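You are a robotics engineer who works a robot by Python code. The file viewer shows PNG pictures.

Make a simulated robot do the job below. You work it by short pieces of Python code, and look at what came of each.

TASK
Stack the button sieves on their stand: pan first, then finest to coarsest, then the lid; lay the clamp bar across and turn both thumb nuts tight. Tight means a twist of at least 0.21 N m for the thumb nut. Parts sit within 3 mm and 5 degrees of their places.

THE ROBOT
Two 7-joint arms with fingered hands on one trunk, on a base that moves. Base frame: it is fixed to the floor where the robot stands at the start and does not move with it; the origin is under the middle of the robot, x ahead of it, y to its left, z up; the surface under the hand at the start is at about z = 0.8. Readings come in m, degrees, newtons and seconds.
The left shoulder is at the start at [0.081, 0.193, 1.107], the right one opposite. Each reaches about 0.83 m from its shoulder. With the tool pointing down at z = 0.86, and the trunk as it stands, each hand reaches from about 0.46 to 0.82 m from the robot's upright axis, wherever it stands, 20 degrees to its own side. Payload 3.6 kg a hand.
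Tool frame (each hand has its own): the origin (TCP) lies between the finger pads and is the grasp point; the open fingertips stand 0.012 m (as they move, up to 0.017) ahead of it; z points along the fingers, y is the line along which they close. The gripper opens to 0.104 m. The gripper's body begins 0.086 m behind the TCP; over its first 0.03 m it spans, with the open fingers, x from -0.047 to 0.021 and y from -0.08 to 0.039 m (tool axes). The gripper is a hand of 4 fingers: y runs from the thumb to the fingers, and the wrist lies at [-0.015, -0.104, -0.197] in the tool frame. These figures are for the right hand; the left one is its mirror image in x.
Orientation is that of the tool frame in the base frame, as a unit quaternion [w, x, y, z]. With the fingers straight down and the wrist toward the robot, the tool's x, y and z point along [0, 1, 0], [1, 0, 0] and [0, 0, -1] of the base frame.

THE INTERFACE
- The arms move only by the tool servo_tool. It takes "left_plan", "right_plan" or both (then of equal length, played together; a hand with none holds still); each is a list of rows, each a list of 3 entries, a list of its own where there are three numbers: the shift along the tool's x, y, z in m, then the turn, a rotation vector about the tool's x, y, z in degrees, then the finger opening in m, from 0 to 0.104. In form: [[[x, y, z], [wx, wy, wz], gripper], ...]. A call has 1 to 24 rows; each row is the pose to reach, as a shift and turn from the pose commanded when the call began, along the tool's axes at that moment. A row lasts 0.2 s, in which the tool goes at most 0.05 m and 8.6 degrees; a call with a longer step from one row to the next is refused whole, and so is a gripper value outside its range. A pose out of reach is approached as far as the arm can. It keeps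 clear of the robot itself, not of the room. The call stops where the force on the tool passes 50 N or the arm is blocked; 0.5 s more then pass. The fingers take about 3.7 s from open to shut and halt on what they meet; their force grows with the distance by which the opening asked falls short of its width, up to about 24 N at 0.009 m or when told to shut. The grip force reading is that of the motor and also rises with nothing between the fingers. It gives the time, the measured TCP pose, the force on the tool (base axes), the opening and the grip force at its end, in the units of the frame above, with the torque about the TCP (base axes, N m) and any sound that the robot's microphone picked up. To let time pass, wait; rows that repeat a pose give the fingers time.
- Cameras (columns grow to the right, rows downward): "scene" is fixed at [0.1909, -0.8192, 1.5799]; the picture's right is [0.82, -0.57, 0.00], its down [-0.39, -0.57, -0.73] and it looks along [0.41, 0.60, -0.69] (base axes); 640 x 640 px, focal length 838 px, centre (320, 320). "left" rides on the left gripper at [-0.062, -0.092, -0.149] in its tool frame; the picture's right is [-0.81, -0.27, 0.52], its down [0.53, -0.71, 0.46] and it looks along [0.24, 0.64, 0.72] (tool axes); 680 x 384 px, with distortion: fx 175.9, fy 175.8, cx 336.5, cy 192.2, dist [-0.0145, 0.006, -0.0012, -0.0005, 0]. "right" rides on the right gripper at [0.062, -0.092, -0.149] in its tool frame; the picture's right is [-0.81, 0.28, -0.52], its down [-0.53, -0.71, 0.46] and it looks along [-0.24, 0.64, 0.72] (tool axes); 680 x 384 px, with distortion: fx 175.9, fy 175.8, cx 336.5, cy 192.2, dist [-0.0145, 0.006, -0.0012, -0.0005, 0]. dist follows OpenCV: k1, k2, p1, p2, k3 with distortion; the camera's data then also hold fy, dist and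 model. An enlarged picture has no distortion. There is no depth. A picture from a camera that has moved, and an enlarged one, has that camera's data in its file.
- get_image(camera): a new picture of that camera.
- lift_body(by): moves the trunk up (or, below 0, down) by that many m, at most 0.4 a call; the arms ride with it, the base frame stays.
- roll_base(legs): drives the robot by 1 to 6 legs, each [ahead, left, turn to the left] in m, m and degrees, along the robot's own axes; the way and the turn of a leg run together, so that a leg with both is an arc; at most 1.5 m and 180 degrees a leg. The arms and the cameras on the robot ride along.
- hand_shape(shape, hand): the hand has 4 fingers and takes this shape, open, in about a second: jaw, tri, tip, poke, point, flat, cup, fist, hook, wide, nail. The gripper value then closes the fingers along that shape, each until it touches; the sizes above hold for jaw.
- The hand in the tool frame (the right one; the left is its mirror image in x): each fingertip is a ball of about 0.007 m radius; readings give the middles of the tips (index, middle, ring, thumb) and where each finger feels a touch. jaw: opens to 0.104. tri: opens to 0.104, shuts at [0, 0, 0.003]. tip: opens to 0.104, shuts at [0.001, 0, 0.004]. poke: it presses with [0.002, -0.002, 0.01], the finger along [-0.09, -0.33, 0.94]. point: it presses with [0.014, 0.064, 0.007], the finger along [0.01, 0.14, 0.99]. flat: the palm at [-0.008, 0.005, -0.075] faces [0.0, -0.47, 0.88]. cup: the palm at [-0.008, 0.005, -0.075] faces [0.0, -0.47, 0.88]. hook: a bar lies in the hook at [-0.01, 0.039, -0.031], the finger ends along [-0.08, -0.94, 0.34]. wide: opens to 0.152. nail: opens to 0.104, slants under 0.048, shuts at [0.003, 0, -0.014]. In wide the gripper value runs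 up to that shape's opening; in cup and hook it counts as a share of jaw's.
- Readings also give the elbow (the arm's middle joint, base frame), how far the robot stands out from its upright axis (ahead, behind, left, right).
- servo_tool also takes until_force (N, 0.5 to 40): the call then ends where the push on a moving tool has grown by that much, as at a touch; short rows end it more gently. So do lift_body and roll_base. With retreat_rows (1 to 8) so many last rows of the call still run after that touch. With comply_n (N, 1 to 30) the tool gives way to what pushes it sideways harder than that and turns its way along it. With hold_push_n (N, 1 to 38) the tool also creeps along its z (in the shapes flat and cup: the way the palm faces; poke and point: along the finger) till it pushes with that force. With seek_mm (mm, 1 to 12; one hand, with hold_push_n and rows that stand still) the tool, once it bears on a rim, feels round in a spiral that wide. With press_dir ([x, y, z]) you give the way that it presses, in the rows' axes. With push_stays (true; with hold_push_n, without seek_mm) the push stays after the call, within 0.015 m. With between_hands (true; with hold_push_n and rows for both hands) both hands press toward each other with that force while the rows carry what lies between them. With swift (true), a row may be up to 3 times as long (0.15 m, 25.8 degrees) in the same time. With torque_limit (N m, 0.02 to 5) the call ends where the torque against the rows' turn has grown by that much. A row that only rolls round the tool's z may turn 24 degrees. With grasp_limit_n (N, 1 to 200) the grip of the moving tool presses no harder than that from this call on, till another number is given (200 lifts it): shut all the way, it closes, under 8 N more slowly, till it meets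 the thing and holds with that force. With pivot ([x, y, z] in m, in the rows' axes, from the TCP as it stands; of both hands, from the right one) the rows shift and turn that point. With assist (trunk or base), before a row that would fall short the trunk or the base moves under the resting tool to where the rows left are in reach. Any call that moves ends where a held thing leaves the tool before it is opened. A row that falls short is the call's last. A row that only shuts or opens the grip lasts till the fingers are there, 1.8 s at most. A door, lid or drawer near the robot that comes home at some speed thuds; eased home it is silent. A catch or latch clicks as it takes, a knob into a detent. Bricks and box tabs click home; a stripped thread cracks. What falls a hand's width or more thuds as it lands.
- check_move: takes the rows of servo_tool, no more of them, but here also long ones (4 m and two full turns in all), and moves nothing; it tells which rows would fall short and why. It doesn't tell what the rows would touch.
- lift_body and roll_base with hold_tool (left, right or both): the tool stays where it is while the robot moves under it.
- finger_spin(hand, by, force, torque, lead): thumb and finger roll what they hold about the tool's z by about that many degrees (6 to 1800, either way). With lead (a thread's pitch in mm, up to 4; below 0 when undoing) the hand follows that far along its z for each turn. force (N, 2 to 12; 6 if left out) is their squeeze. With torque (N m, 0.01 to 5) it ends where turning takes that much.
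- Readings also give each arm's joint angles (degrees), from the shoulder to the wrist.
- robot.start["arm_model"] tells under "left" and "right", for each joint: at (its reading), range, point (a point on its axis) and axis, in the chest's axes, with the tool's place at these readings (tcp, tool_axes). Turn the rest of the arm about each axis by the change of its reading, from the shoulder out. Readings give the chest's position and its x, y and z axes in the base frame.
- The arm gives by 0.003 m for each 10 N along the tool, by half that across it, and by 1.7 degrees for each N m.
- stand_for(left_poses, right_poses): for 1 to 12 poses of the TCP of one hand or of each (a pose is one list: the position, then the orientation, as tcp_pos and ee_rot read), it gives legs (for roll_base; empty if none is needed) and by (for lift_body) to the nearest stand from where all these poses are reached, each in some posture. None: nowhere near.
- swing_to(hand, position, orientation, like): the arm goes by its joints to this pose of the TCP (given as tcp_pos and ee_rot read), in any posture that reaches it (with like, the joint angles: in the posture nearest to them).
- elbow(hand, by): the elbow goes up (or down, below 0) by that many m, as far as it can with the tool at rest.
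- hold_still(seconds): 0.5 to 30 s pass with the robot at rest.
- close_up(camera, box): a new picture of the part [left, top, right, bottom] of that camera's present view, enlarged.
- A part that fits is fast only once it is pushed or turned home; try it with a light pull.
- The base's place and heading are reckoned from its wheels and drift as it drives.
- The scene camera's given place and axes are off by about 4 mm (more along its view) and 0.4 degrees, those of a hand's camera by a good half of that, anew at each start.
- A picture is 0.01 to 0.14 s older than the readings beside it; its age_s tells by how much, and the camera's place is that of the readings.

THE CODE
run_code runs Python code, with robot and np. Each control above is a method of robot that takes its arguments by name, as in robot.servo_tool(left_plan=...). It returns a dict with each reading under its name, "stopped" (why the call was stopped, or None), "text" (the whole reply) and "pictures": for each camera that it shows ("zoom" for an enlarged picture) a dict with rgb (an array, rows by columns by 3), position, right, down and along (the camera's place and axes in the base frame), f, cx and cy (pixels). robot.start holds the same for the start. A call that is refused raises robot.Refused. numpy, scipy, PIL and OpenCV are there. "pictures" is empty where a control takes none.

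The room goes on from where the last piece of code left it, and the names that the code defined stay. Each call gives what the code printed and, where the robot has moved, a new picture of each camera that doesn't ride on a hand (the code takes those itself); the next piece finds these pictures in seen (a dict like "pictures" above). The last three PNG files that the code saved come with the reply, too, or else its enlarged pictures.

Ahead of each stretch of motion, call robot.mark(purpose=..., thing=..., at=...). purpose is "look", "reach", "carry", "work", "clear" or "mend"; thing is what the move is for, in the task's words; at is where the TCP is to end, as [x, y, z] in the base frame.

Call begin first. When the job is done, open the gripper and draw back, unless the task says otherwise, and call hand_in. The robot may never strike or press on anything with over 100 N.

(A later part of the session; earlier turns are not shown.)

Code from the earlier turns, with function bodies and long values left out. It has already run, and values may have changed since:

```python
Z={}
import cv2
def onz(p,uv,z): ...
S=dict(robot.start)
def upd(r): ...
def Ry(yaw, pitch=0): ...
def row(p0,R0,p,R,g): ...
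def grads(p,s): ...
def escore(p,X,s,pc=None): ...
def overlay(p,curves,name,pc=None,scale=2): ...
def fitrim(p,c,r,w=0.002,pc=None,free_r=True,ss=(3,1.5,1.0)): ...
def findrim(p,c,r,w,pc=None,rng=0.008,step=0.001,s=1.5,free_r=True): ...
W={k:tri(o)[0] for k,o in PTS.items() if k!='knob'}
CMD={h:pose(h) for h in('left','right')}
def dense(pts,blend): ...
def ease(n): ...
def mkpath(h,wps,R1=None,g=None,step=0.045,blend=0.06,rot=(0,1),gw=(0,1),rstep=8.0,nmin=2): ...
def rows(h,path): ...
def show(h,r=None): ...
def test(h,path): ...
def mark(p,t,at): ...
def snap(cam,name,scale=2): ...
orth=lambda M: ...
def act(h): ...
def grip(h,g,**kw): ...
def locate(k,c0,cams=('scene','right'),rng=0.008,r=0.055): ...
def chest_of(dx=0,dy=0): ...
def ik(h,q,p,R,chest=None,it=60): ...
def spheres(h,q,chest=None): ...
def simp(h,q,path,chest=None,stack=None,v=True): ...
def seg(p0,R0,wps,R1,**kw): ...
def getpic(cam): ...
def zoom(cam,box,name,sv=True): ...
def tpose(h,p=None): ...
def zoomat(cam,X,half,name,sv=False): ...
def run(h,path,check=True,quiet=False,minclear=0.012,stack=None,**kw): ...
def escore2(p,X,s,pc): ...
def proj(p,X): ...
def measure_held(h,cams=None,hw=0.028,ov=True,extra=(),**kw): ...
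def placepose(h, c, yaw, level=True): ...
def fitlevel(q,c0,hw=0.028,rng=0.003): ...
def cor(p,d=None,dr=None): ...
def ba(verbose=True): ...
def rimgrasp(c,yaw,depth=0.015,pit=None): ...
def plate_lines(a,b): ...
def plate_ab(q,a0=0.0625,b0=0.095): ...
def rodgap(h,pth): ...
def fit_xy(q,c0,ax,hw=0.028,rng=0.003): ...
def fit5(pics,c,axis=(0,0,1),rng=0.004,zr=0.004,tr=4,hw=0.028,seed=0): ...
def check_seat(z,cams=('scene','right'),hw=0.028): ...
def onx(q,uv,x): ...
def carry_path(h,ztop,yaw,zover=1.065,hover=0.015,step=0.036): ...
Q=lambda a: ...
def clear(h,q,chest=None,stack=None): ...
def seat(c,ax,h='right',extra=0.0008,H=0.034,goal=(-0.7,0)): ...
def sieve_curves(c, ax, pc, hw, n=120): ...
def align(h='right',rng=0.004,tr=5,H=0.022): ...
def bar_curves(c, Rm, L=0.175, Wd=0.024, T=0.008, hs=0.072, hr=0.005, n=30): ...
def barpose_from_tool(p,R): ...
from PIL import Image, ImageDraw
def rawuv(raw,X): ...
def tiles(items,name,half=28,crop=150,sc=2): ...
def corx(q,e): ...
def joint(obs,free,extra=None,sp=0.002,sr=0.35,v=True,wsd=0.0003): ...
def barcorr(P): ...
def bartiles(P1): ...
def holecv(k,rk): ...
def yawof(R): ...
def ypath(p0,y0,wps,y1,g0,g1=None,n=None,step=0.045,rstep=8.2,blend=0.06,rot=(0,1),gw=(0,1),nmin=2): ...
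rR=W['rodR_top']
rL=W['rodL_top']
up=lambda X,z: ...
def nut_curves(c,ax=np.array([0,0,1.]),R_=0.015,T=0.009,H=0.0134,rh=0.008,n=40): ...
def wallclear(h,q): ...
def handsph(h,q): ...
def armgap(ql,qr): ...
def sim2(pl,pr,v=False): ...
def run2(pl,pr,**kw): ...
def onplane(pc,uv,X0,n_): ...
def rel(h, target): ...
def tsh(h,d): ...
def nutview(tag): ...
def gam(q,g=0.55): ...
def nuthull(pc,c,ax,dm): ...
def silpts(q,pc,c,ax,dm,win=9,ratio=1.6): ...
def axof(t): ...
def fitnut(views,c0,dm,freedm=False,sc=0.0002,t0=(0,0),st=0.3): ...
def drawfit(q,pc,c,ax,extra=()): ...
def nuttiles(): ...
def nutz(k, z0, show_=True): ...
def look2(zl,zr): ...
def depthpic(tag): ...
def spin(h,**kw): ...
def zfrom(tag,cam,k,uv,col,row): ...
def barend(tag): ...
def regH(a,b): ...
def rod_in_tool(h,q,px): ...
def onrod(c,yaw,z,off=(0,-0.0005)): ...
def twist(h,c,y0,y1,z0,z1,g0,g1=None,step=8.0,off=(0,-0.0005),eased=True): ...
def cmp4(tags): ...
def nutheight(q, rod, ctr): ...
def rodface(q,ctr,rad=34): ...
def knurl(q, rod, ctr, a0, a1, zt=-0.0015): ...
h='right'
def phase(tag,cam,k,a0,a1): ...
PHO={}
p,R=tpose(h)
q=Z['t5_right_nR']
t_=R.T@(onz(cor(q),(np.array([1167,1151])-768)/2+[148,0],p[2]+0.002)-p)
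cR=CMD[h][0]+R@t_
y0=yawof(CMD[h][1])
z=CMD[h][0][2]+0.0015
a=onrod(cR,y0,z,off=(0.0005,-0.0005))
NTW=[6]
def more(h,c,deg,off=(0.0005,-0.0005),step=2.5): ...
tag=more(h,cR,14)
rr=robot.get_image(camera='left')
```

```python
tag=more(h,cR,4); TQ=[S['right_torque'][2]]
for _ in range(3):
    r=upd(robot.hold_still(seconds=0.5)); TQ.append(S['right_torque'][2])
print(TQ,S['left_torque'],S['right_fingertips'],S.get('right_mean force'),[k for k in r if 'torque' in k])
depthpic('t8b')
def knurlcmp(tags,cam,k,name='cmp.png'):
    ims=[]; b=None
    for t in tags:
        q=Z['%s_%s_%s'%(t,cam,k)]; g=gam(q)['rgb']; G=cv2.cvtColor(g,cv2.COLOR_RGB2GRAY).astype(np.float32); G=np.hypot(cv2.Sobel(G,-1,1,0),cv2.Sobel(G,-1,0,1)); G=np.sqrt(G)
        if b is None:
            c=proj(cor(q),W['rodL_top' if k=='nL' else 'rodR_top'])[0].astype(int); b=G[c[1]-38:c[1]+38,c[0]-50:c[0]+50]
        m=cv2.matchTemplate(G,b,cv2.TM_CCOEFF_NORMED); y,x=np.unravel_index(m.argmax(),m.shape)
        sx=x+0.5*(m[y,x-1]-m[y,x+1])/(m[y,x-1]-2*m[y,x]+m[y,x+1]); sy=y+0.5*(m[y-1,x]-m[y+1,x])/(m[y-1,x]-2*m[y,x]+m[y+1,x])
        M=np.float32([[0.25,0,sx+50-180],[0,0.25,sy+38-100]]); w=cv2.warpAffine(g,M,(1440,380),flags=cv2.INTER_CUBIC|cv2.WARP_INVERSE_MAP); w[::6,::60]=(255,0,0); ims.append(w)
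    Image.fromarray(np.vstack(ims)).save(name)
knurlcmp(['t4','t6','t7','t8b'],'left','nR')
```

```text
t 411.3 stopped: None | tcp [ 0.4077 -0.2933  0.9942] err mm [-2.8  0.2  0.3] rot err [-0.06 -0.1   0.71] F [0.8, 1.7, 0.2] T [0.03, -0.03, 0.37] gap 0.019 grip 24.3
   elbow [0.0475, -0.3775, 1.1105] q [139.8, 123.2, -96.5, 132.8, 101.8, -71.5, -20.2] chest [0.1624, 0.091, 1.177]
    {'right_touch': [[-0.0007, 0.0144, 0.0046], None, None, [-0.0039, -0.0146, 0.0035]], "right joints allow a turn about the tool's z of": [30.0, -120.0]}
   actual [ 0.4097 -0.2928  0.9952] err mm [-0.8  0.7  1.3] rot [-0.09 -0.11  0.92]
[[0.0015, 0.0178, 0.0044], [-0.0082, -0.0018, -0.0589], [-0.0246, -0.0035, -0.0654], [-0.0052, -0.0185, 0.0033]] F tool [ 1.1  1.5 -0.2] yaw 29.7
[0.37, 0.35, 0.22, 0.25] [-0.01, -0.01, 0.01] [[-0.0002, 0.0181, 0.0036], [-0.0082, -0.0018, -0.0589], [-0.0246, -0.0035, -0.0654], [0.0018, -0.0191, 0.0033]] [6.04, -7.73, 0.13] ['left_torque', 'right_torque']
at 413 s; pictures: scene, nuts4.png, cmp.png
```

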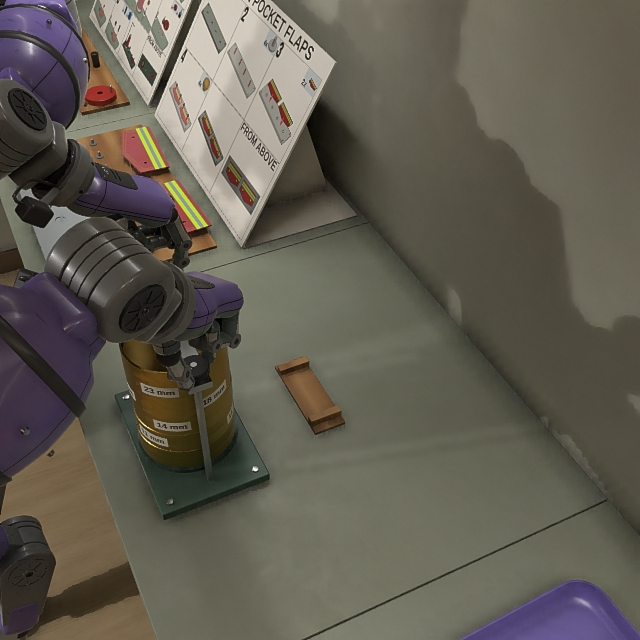

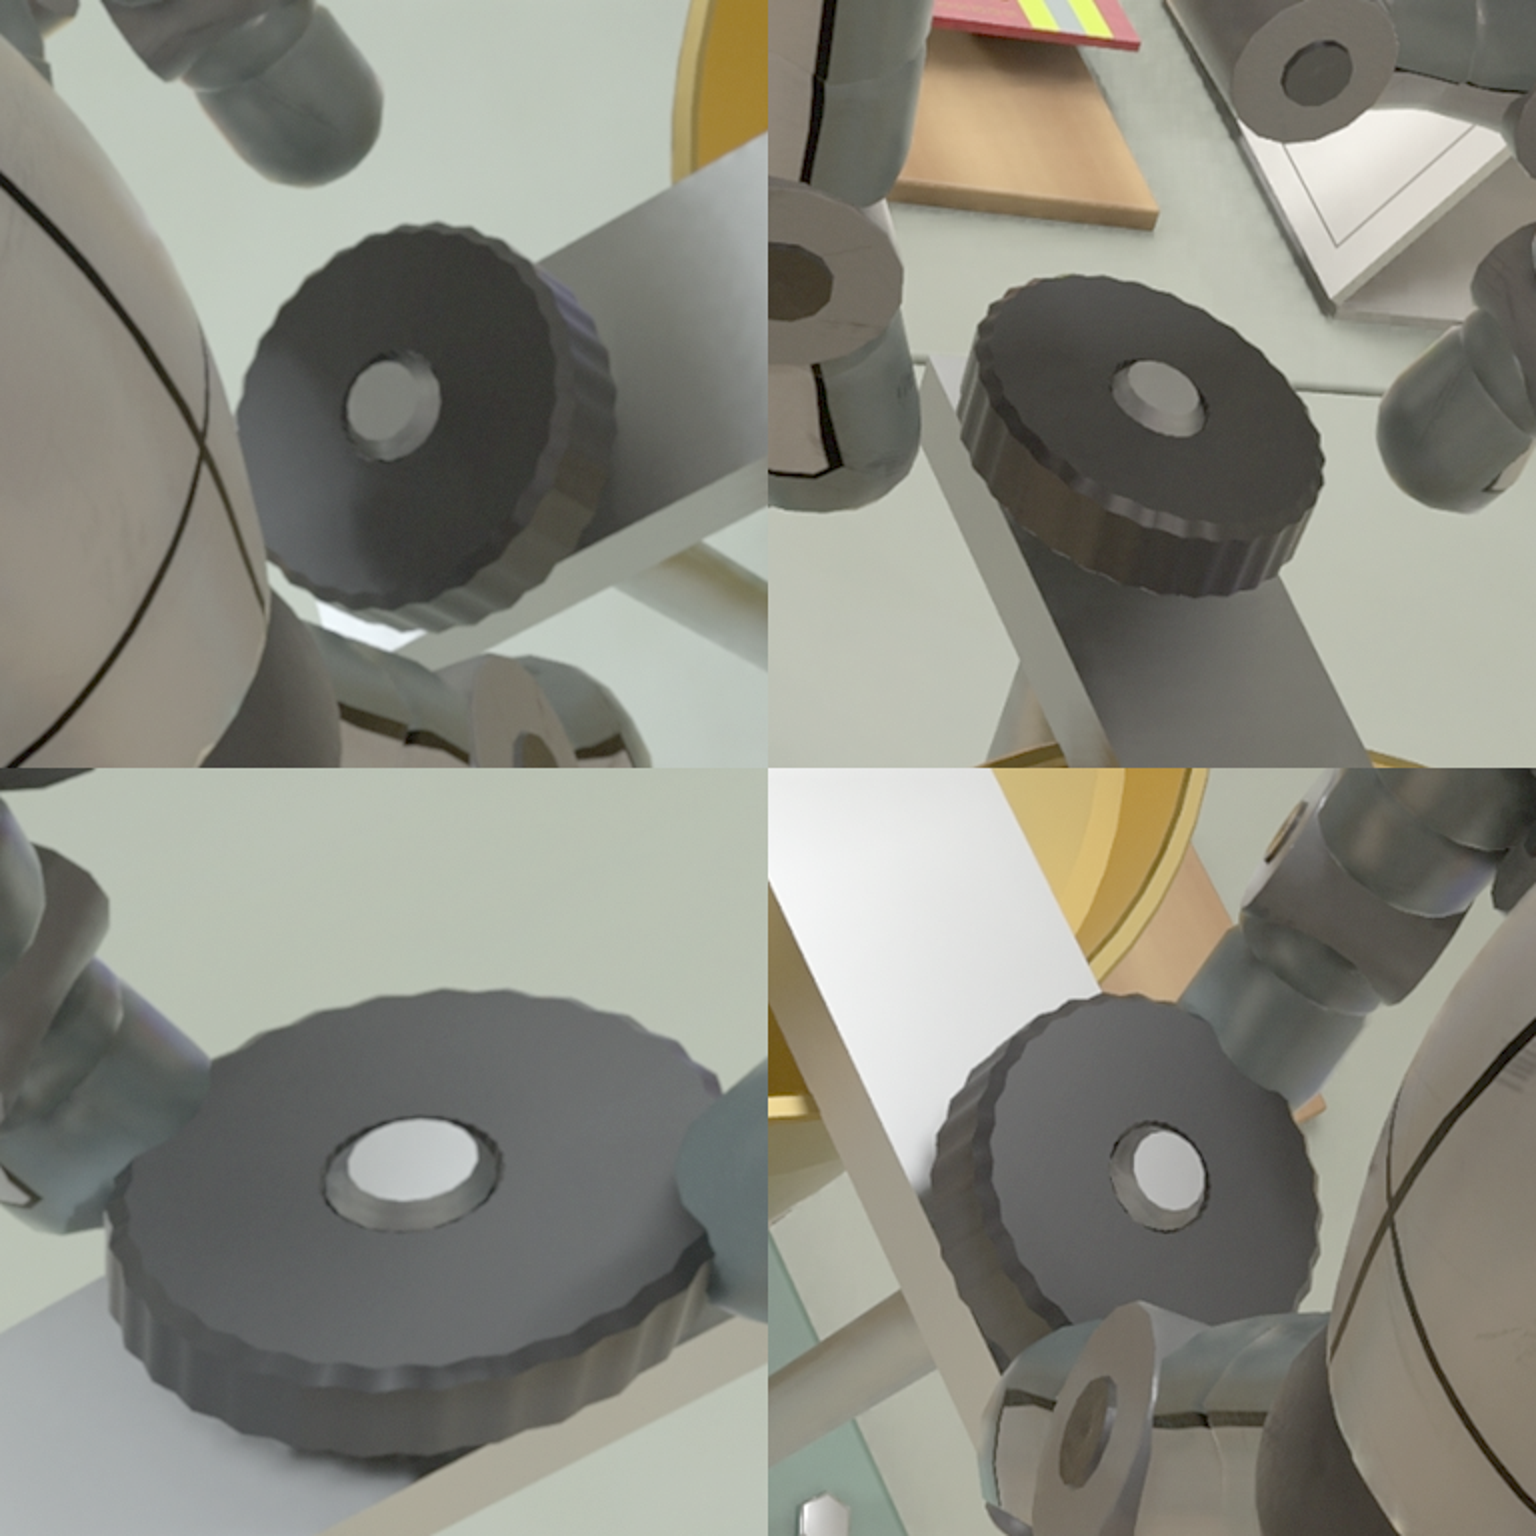

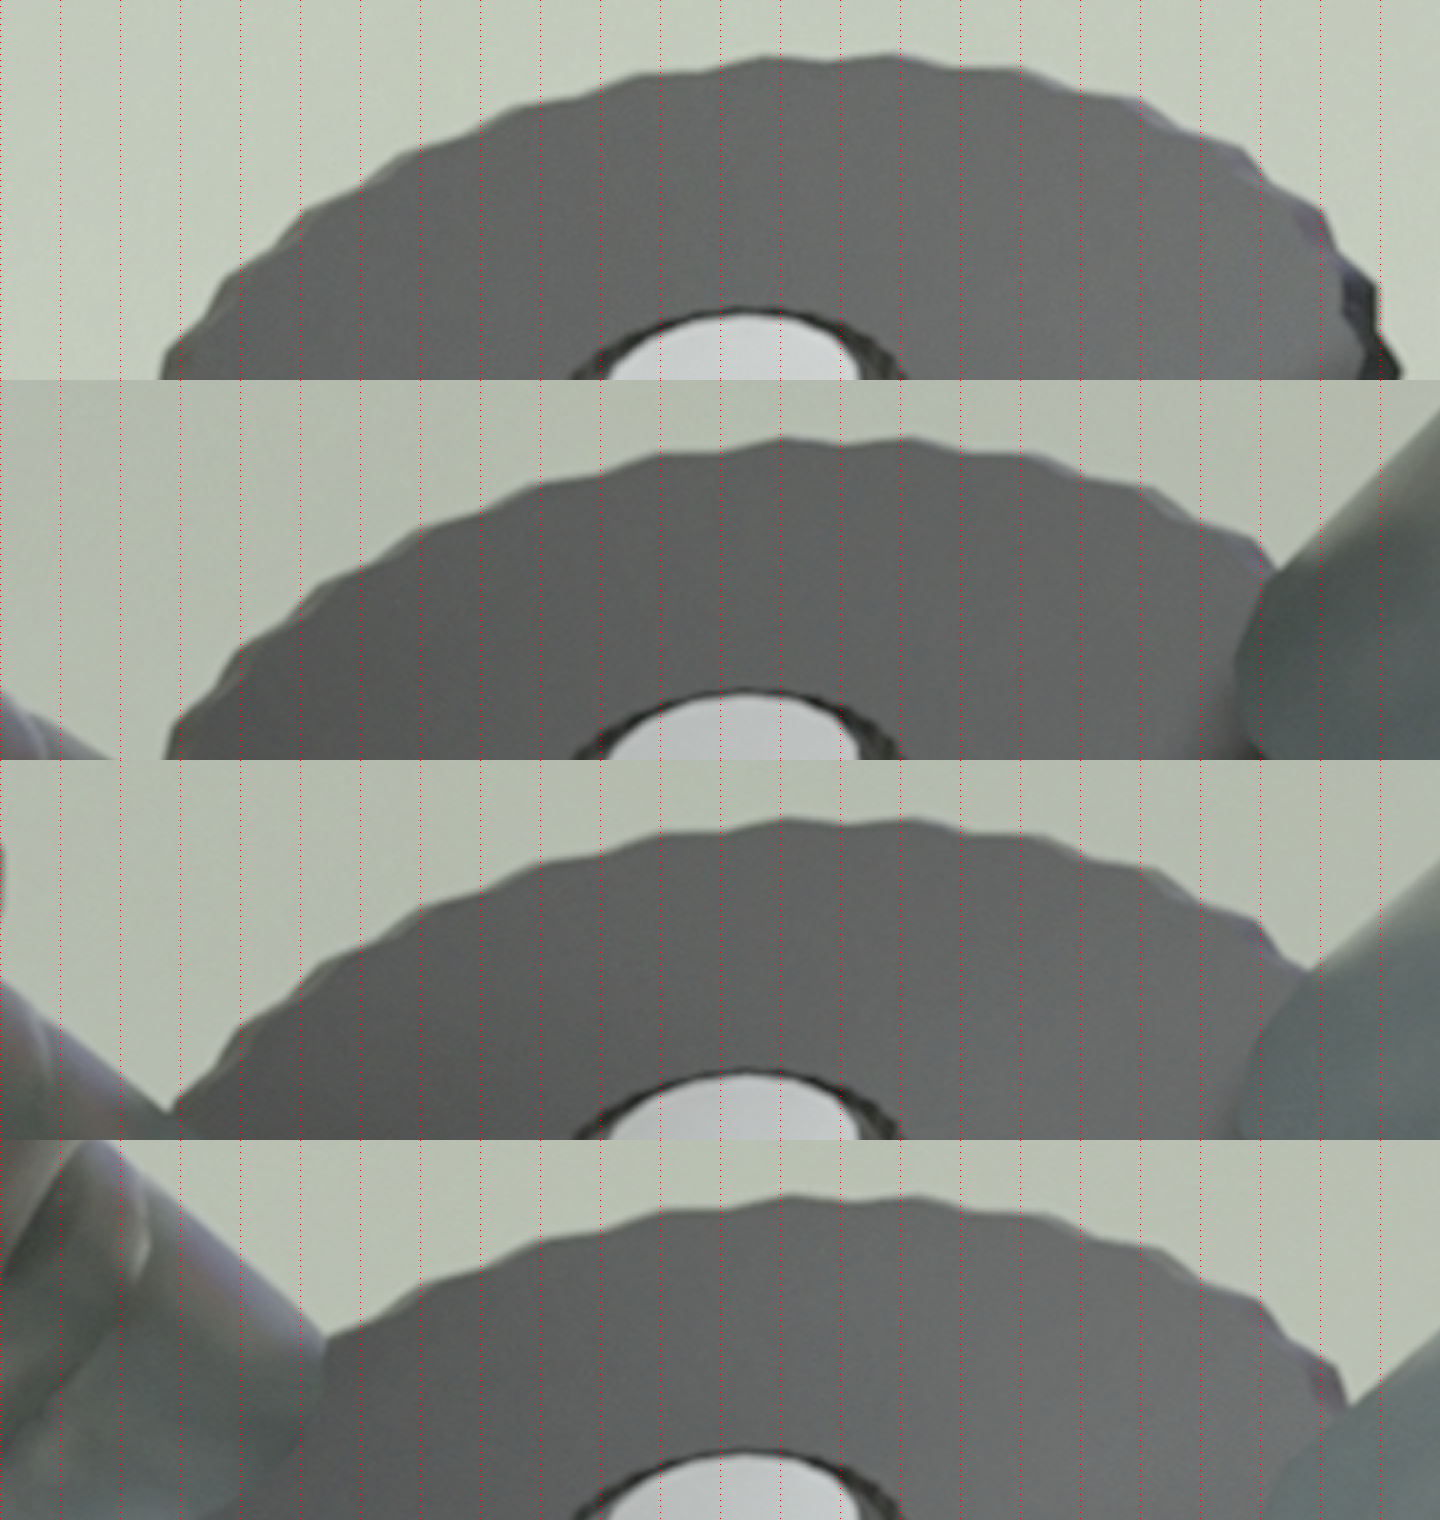

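```python
print([k for k in S if 'sound' in k or 'hear' in k])
mark('clear','thumb nut',up(rR,0.994))
r=grip('right',0.046)
depthpic('u0'); h='left'; CMD[h]=tpose(h); p,R=CMD[h]; q=Z['u0_left_nL']
c_,n_=rodface(q,proj(cor(q),rL)[0],rad=26); print(c_,n_,(c_-[148,0])*2)
zt=(p[2]+S['left_tcp_pos'][2])/2; t_=R.T@(onz(cor(q),c_,p[2]+0.9954-zt-0.0005)-p); print(t_,zt,yawof(R))
```

```text
[]
t 415.4 stopped: None | tcp [ 0.4113 -0.2981  0.9958] err mm [ 0.8 -4.6  1.9] rot err [-0.37 -0.18  0.4 ] F [0.0, -0.1, 0.7] T [0.01, 0.0, -0.01] gap 0.047 grip 0.0
   elbow [0.0511, -0.3778, 1.1102] q [139.6, 122.9, -96.2, 131.7, 101.7, -71.6, -20.7] chest [0.1624, 0.0896, 1.1781]
    {'left_mean force': [-0.17, 0.05, 0.14], 'right_mean force': [1.41, -3.45, -1.04], "right joints allow a turn about the tool's z of": [30.0, -120.0]}
   actual [ 0.4109 -0.2992  0.9966] err mm [ 0.4 -5.7  2.7] rot [-0.47 -0.29  0.41]
[338.989 190.989] 1045 [381.978 381.978]
[-0.0003 -0.0014  0.0009] 0.9958204378316959 -7.464820429636359
at 415 s; pictures: scene, nuts4.png
```

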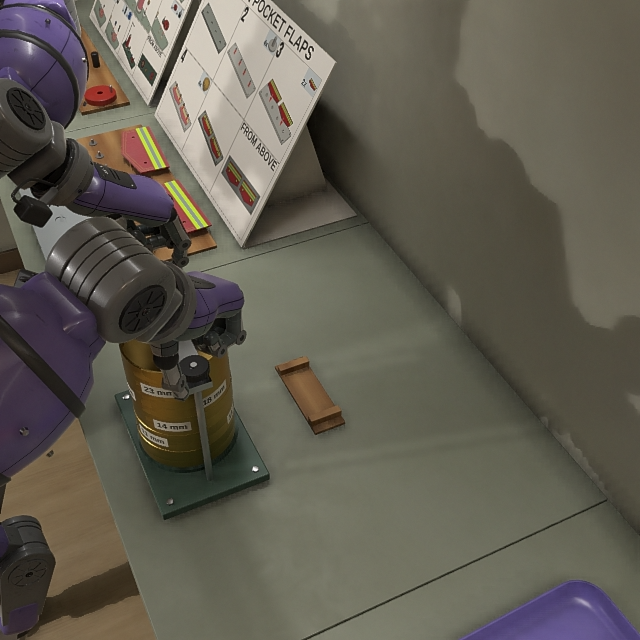

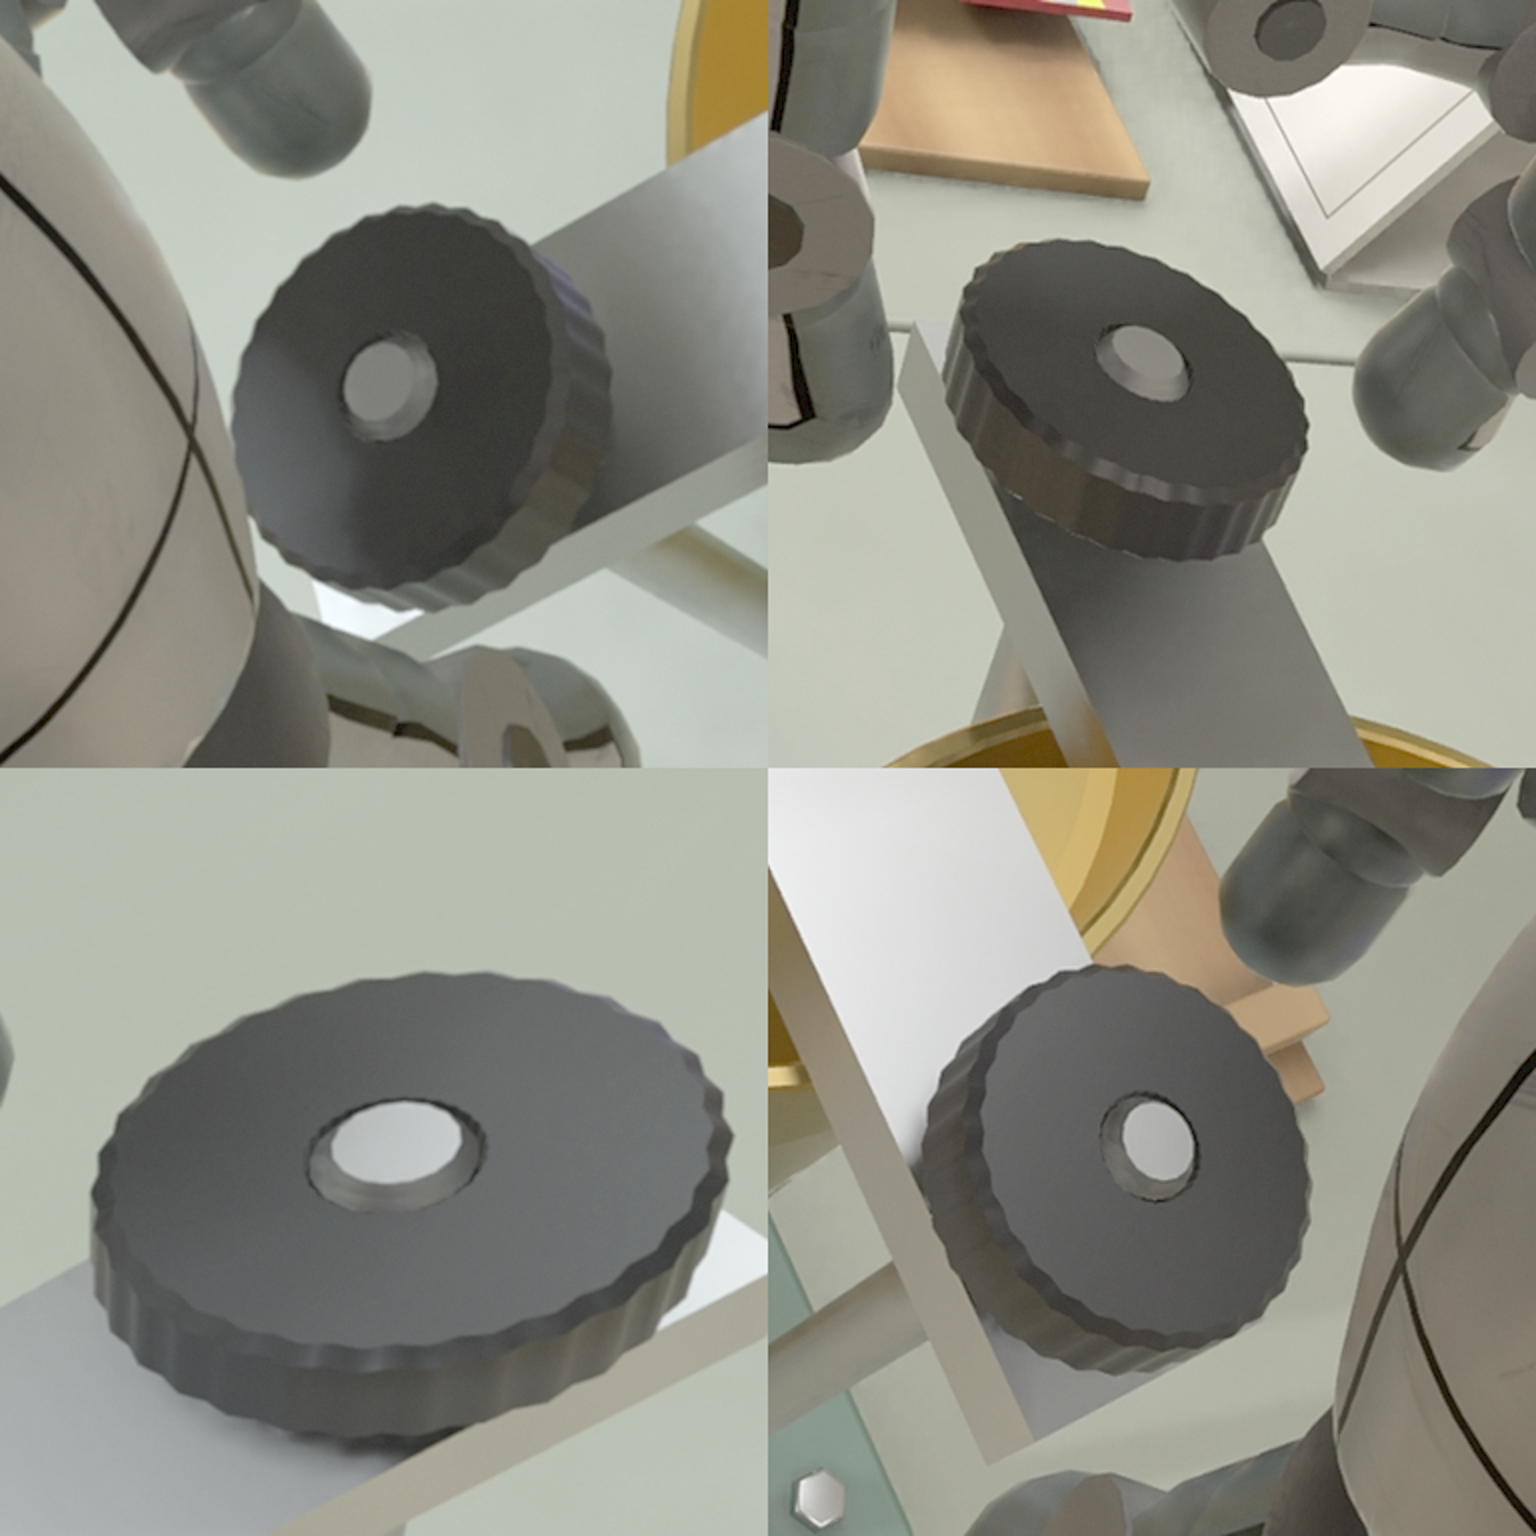

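```python
mark('work','thumb nut',up(rL,0.9945))
cL=p+R@np.array([0.0001,-0.0012,0]); y0=yawof(R); z=p[2]-0.0013; oL=(-0.0003,-0.0007)
a=onrod(cL,y0,z,off=oL); print((a-p)*1000)
r=run(h,[(a,Ry(y0),0.039),(a,Ry(y0),0.0)],check=False); print(S['left_fingertips'])
depthpic('u1')
tag=more(h,cL,20,off=oL)
def knurlcmp(tags,cam,k,name='cmp.png',hw=(30,24)):
    ims=[]; b=None
    for t in tags:
        q=Z['%s_%s_%s'%(t,cam,k)]; g=gam(q)['rgb']; G=cv2.cvtColor(g,cv2.COLOR_RGB2GRAY).astype(np.float32); G=np.hypot(cv2.Sobel(G,-1,1,0),cv2.Sobel(G,-1,0,1)); G=np.sqrt(G)
        if b is None:
            c=proj(cor(q),W['rodL_top' if k=='nL' else 'rodR_top'])[0].astype(int); b=G[c[1]-hw[1]:c[1]+hw[1],c[0]-hw[0]:c[0]+hw[0]]
        m=cv2.matchTemplate(G,b,cv2.TM_CCOEFF_NORMED); y,x=np.unravel_index(m.argmax(),m.shape)
        sx=x+0.5*(m[y,x-1]-m[y,x+1])/(m[y,x-1]-2*m[y,x]+m[y,x+1]); sy=y+0.5*(m[y-1,x]-m[y+1,x])/(m[y-1,x]-2*m[y,x]+m[y+1,x])
        M=np.float32([[1/6,0,sx+hw[0]-115],[0,1/6,sy+hw[1]-70]]); w=cv2.warpAffine(g,M,(1300,450),flags=cv2.INTER_CUBIC|cv2.WARP_INVERSE_MAP); w[::6,::60]=(255,0,0); ims.append(w)
    Image.fromarray(np.vstack(ims)).save(name)
knurlcmp(['u1',tag],'right','nL')
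```

```text
[-0.4438  0.4616 -1.3   ]
t 417.3 stopped: None | tcp [ 0.4316 -0.1496  0.994 ] err mm [-0.1  0.9 -0.5] rot err [-0.09 -0.08  0.08] F [0.4, -2.4, 0.8] T [-0.03, 0.0, -0.1] gap 0.0234 grip 16.7
   elbow [0.4574, 0.1374, 1.1819] q [120.8, -22.6, -86.9, 99.4, 58.0, -105.8, 108.9] chest [0.1626, 0.0893, 1.1781]
    {'left_touch': [[-0.0004, 0.0137, 0.0037], None, None, [0.0, -0.016, 0.0029]], "left joints allow a turn about the tool's z of": [160.0, 0.0]}
   actual [ 0.4328 -0.1512  0.9952] err mm [ 1.1 -0.7  0.6] rot [-0.01 -0.1  -0.04]
[[-0.0009, 0.018, 0.0037], [0.0074, -0.0031, -0.053], [0.0253, -0.007, -0.062], [0.0007, -0.0207, 0.0034]]
t 419.2 stopped: None | tcp [ 0.4318 -0.1493  0.9941] err mm [ 0.1  1.5 -0.4] rot err [ 0.3  -0.49  0.39] F [0.7, 0.5, -0.5] T [-0.01, -0.01, 0.13] gap 0.0212 grip 23.6
   elbow [0.4699, 0.171, 1.2134] q [126.7, -15.9, -90.4, 106.1, 60.0, -88.9, 96.1] chest [0.163, 0.0908, 1.1774]
    {'left_touch': [[0.0004, 0.013, 0.0039], None, None, [-0.0051, -0.0159, 0.0022]], "left joints allow a turn about the tool's z of": [140.0, -10.0]}
   actual [ 0.433  -0.1498  0.9947] err mm [1.3 1.  0.2] rot [ 0.14 -0.31  0.24]
[[0.0001, 0.0185, 0.0034], [0.0081, -0.002, -0.0587], [0.0252, -0.0036, -0.0659], [-0.0053, -0.0186, 0.0018]] F tool [0.8 0.4 0.5] yaw -27.5
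at 419 s; pictures: scene, nuts4.png, cmp.png
```

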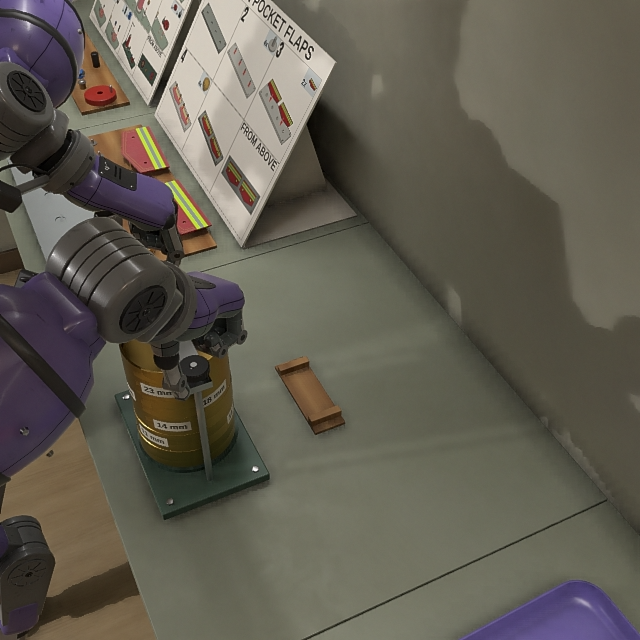

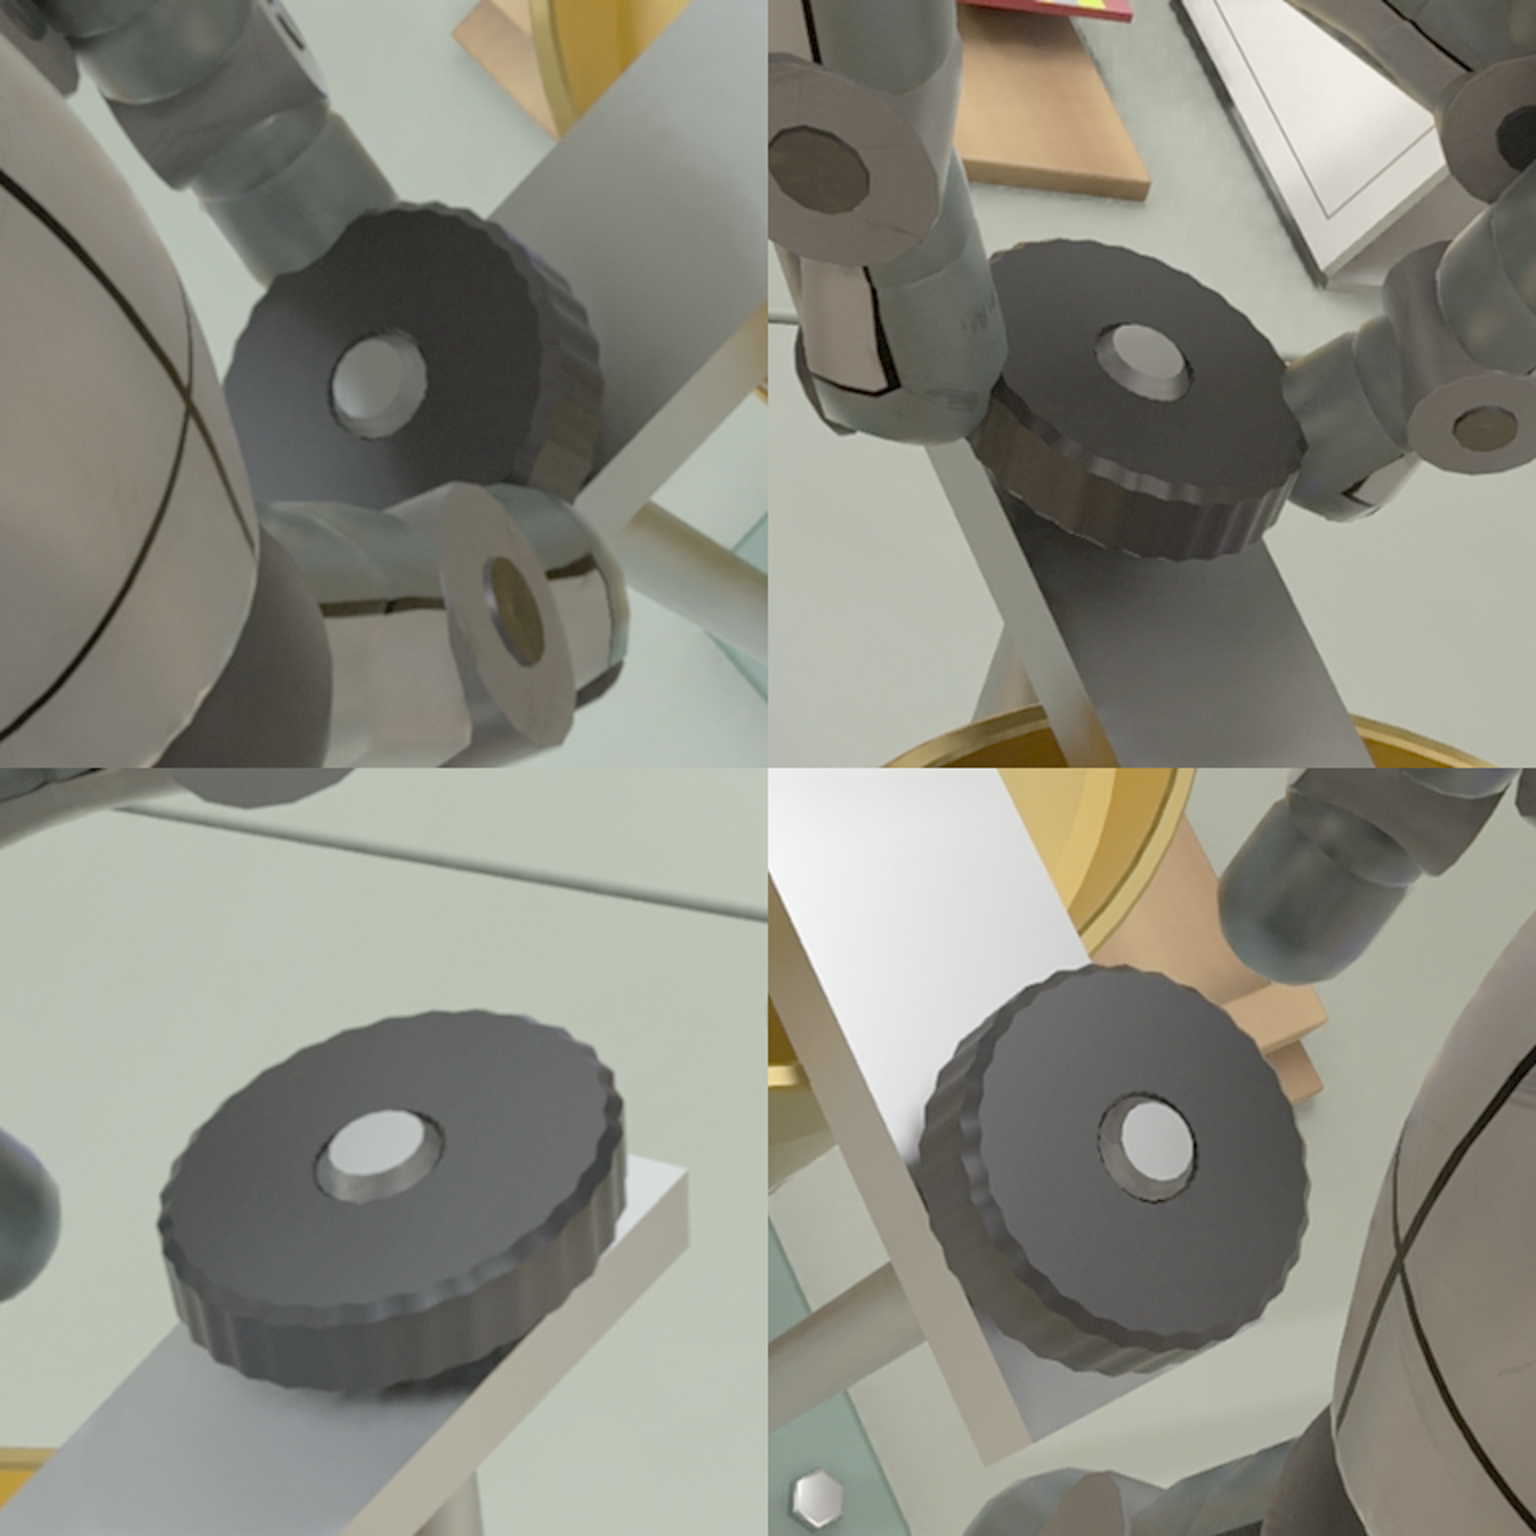

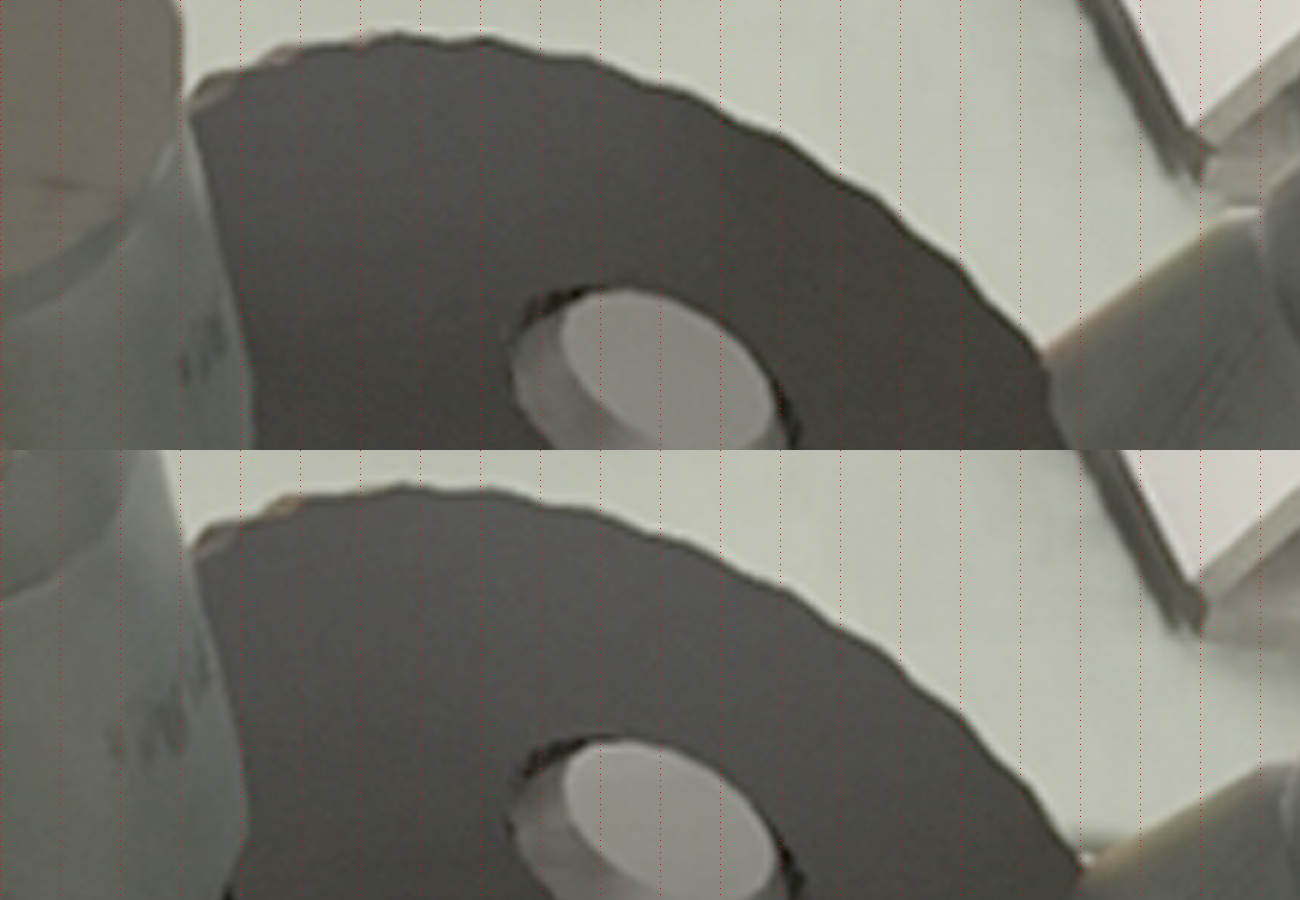

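```python
tag2=more(h,cL,9,off=oL); knurlcmp(['u1',tag,tag2],'right','nL')
```

```text
t 420.4 stopped: None | tcp [ 0.4326 -0.1502  0.9942] err mm [ 0.9  0.7 -0.3] rot err [ 0.1  -0.46  0.31] F [1.7, 1.2, 0.3] T [0.01, -0.07, 0.31] gap 0.0208 grip 24.0
   elbow [0.4744, 0.1834, 1.2062] q [125.9, -13.0, -90.2, 107.8, 59.2, -83.3, 87.6] chest [0.1631, 0.0906, 1.1774]
    {'left_touch': [[-0.0008, 0.0147, 0.004], None, None, [-0.0033, -0.0155, 0.0024]], "left joints allow a turn about the tool's z of": [130.0, -20.0]}
   actual [ 0.433  -0.1515  0.9944] err mm [ 1.3 -0.6 -0.1] rot [-0.03 -0.36  0.31]
[[0.0001, 0.0185, 0.0034], [0.0081, -0.002, -0.0587], [0.0252, -0.0036, -0.0659], [-0.0062, -0.019, 0.0017]] F tool [ 2.   0.7 -0.3] yaw -36.5
at 420 s; pictures: scene, nuts4.png, cmp.png
```

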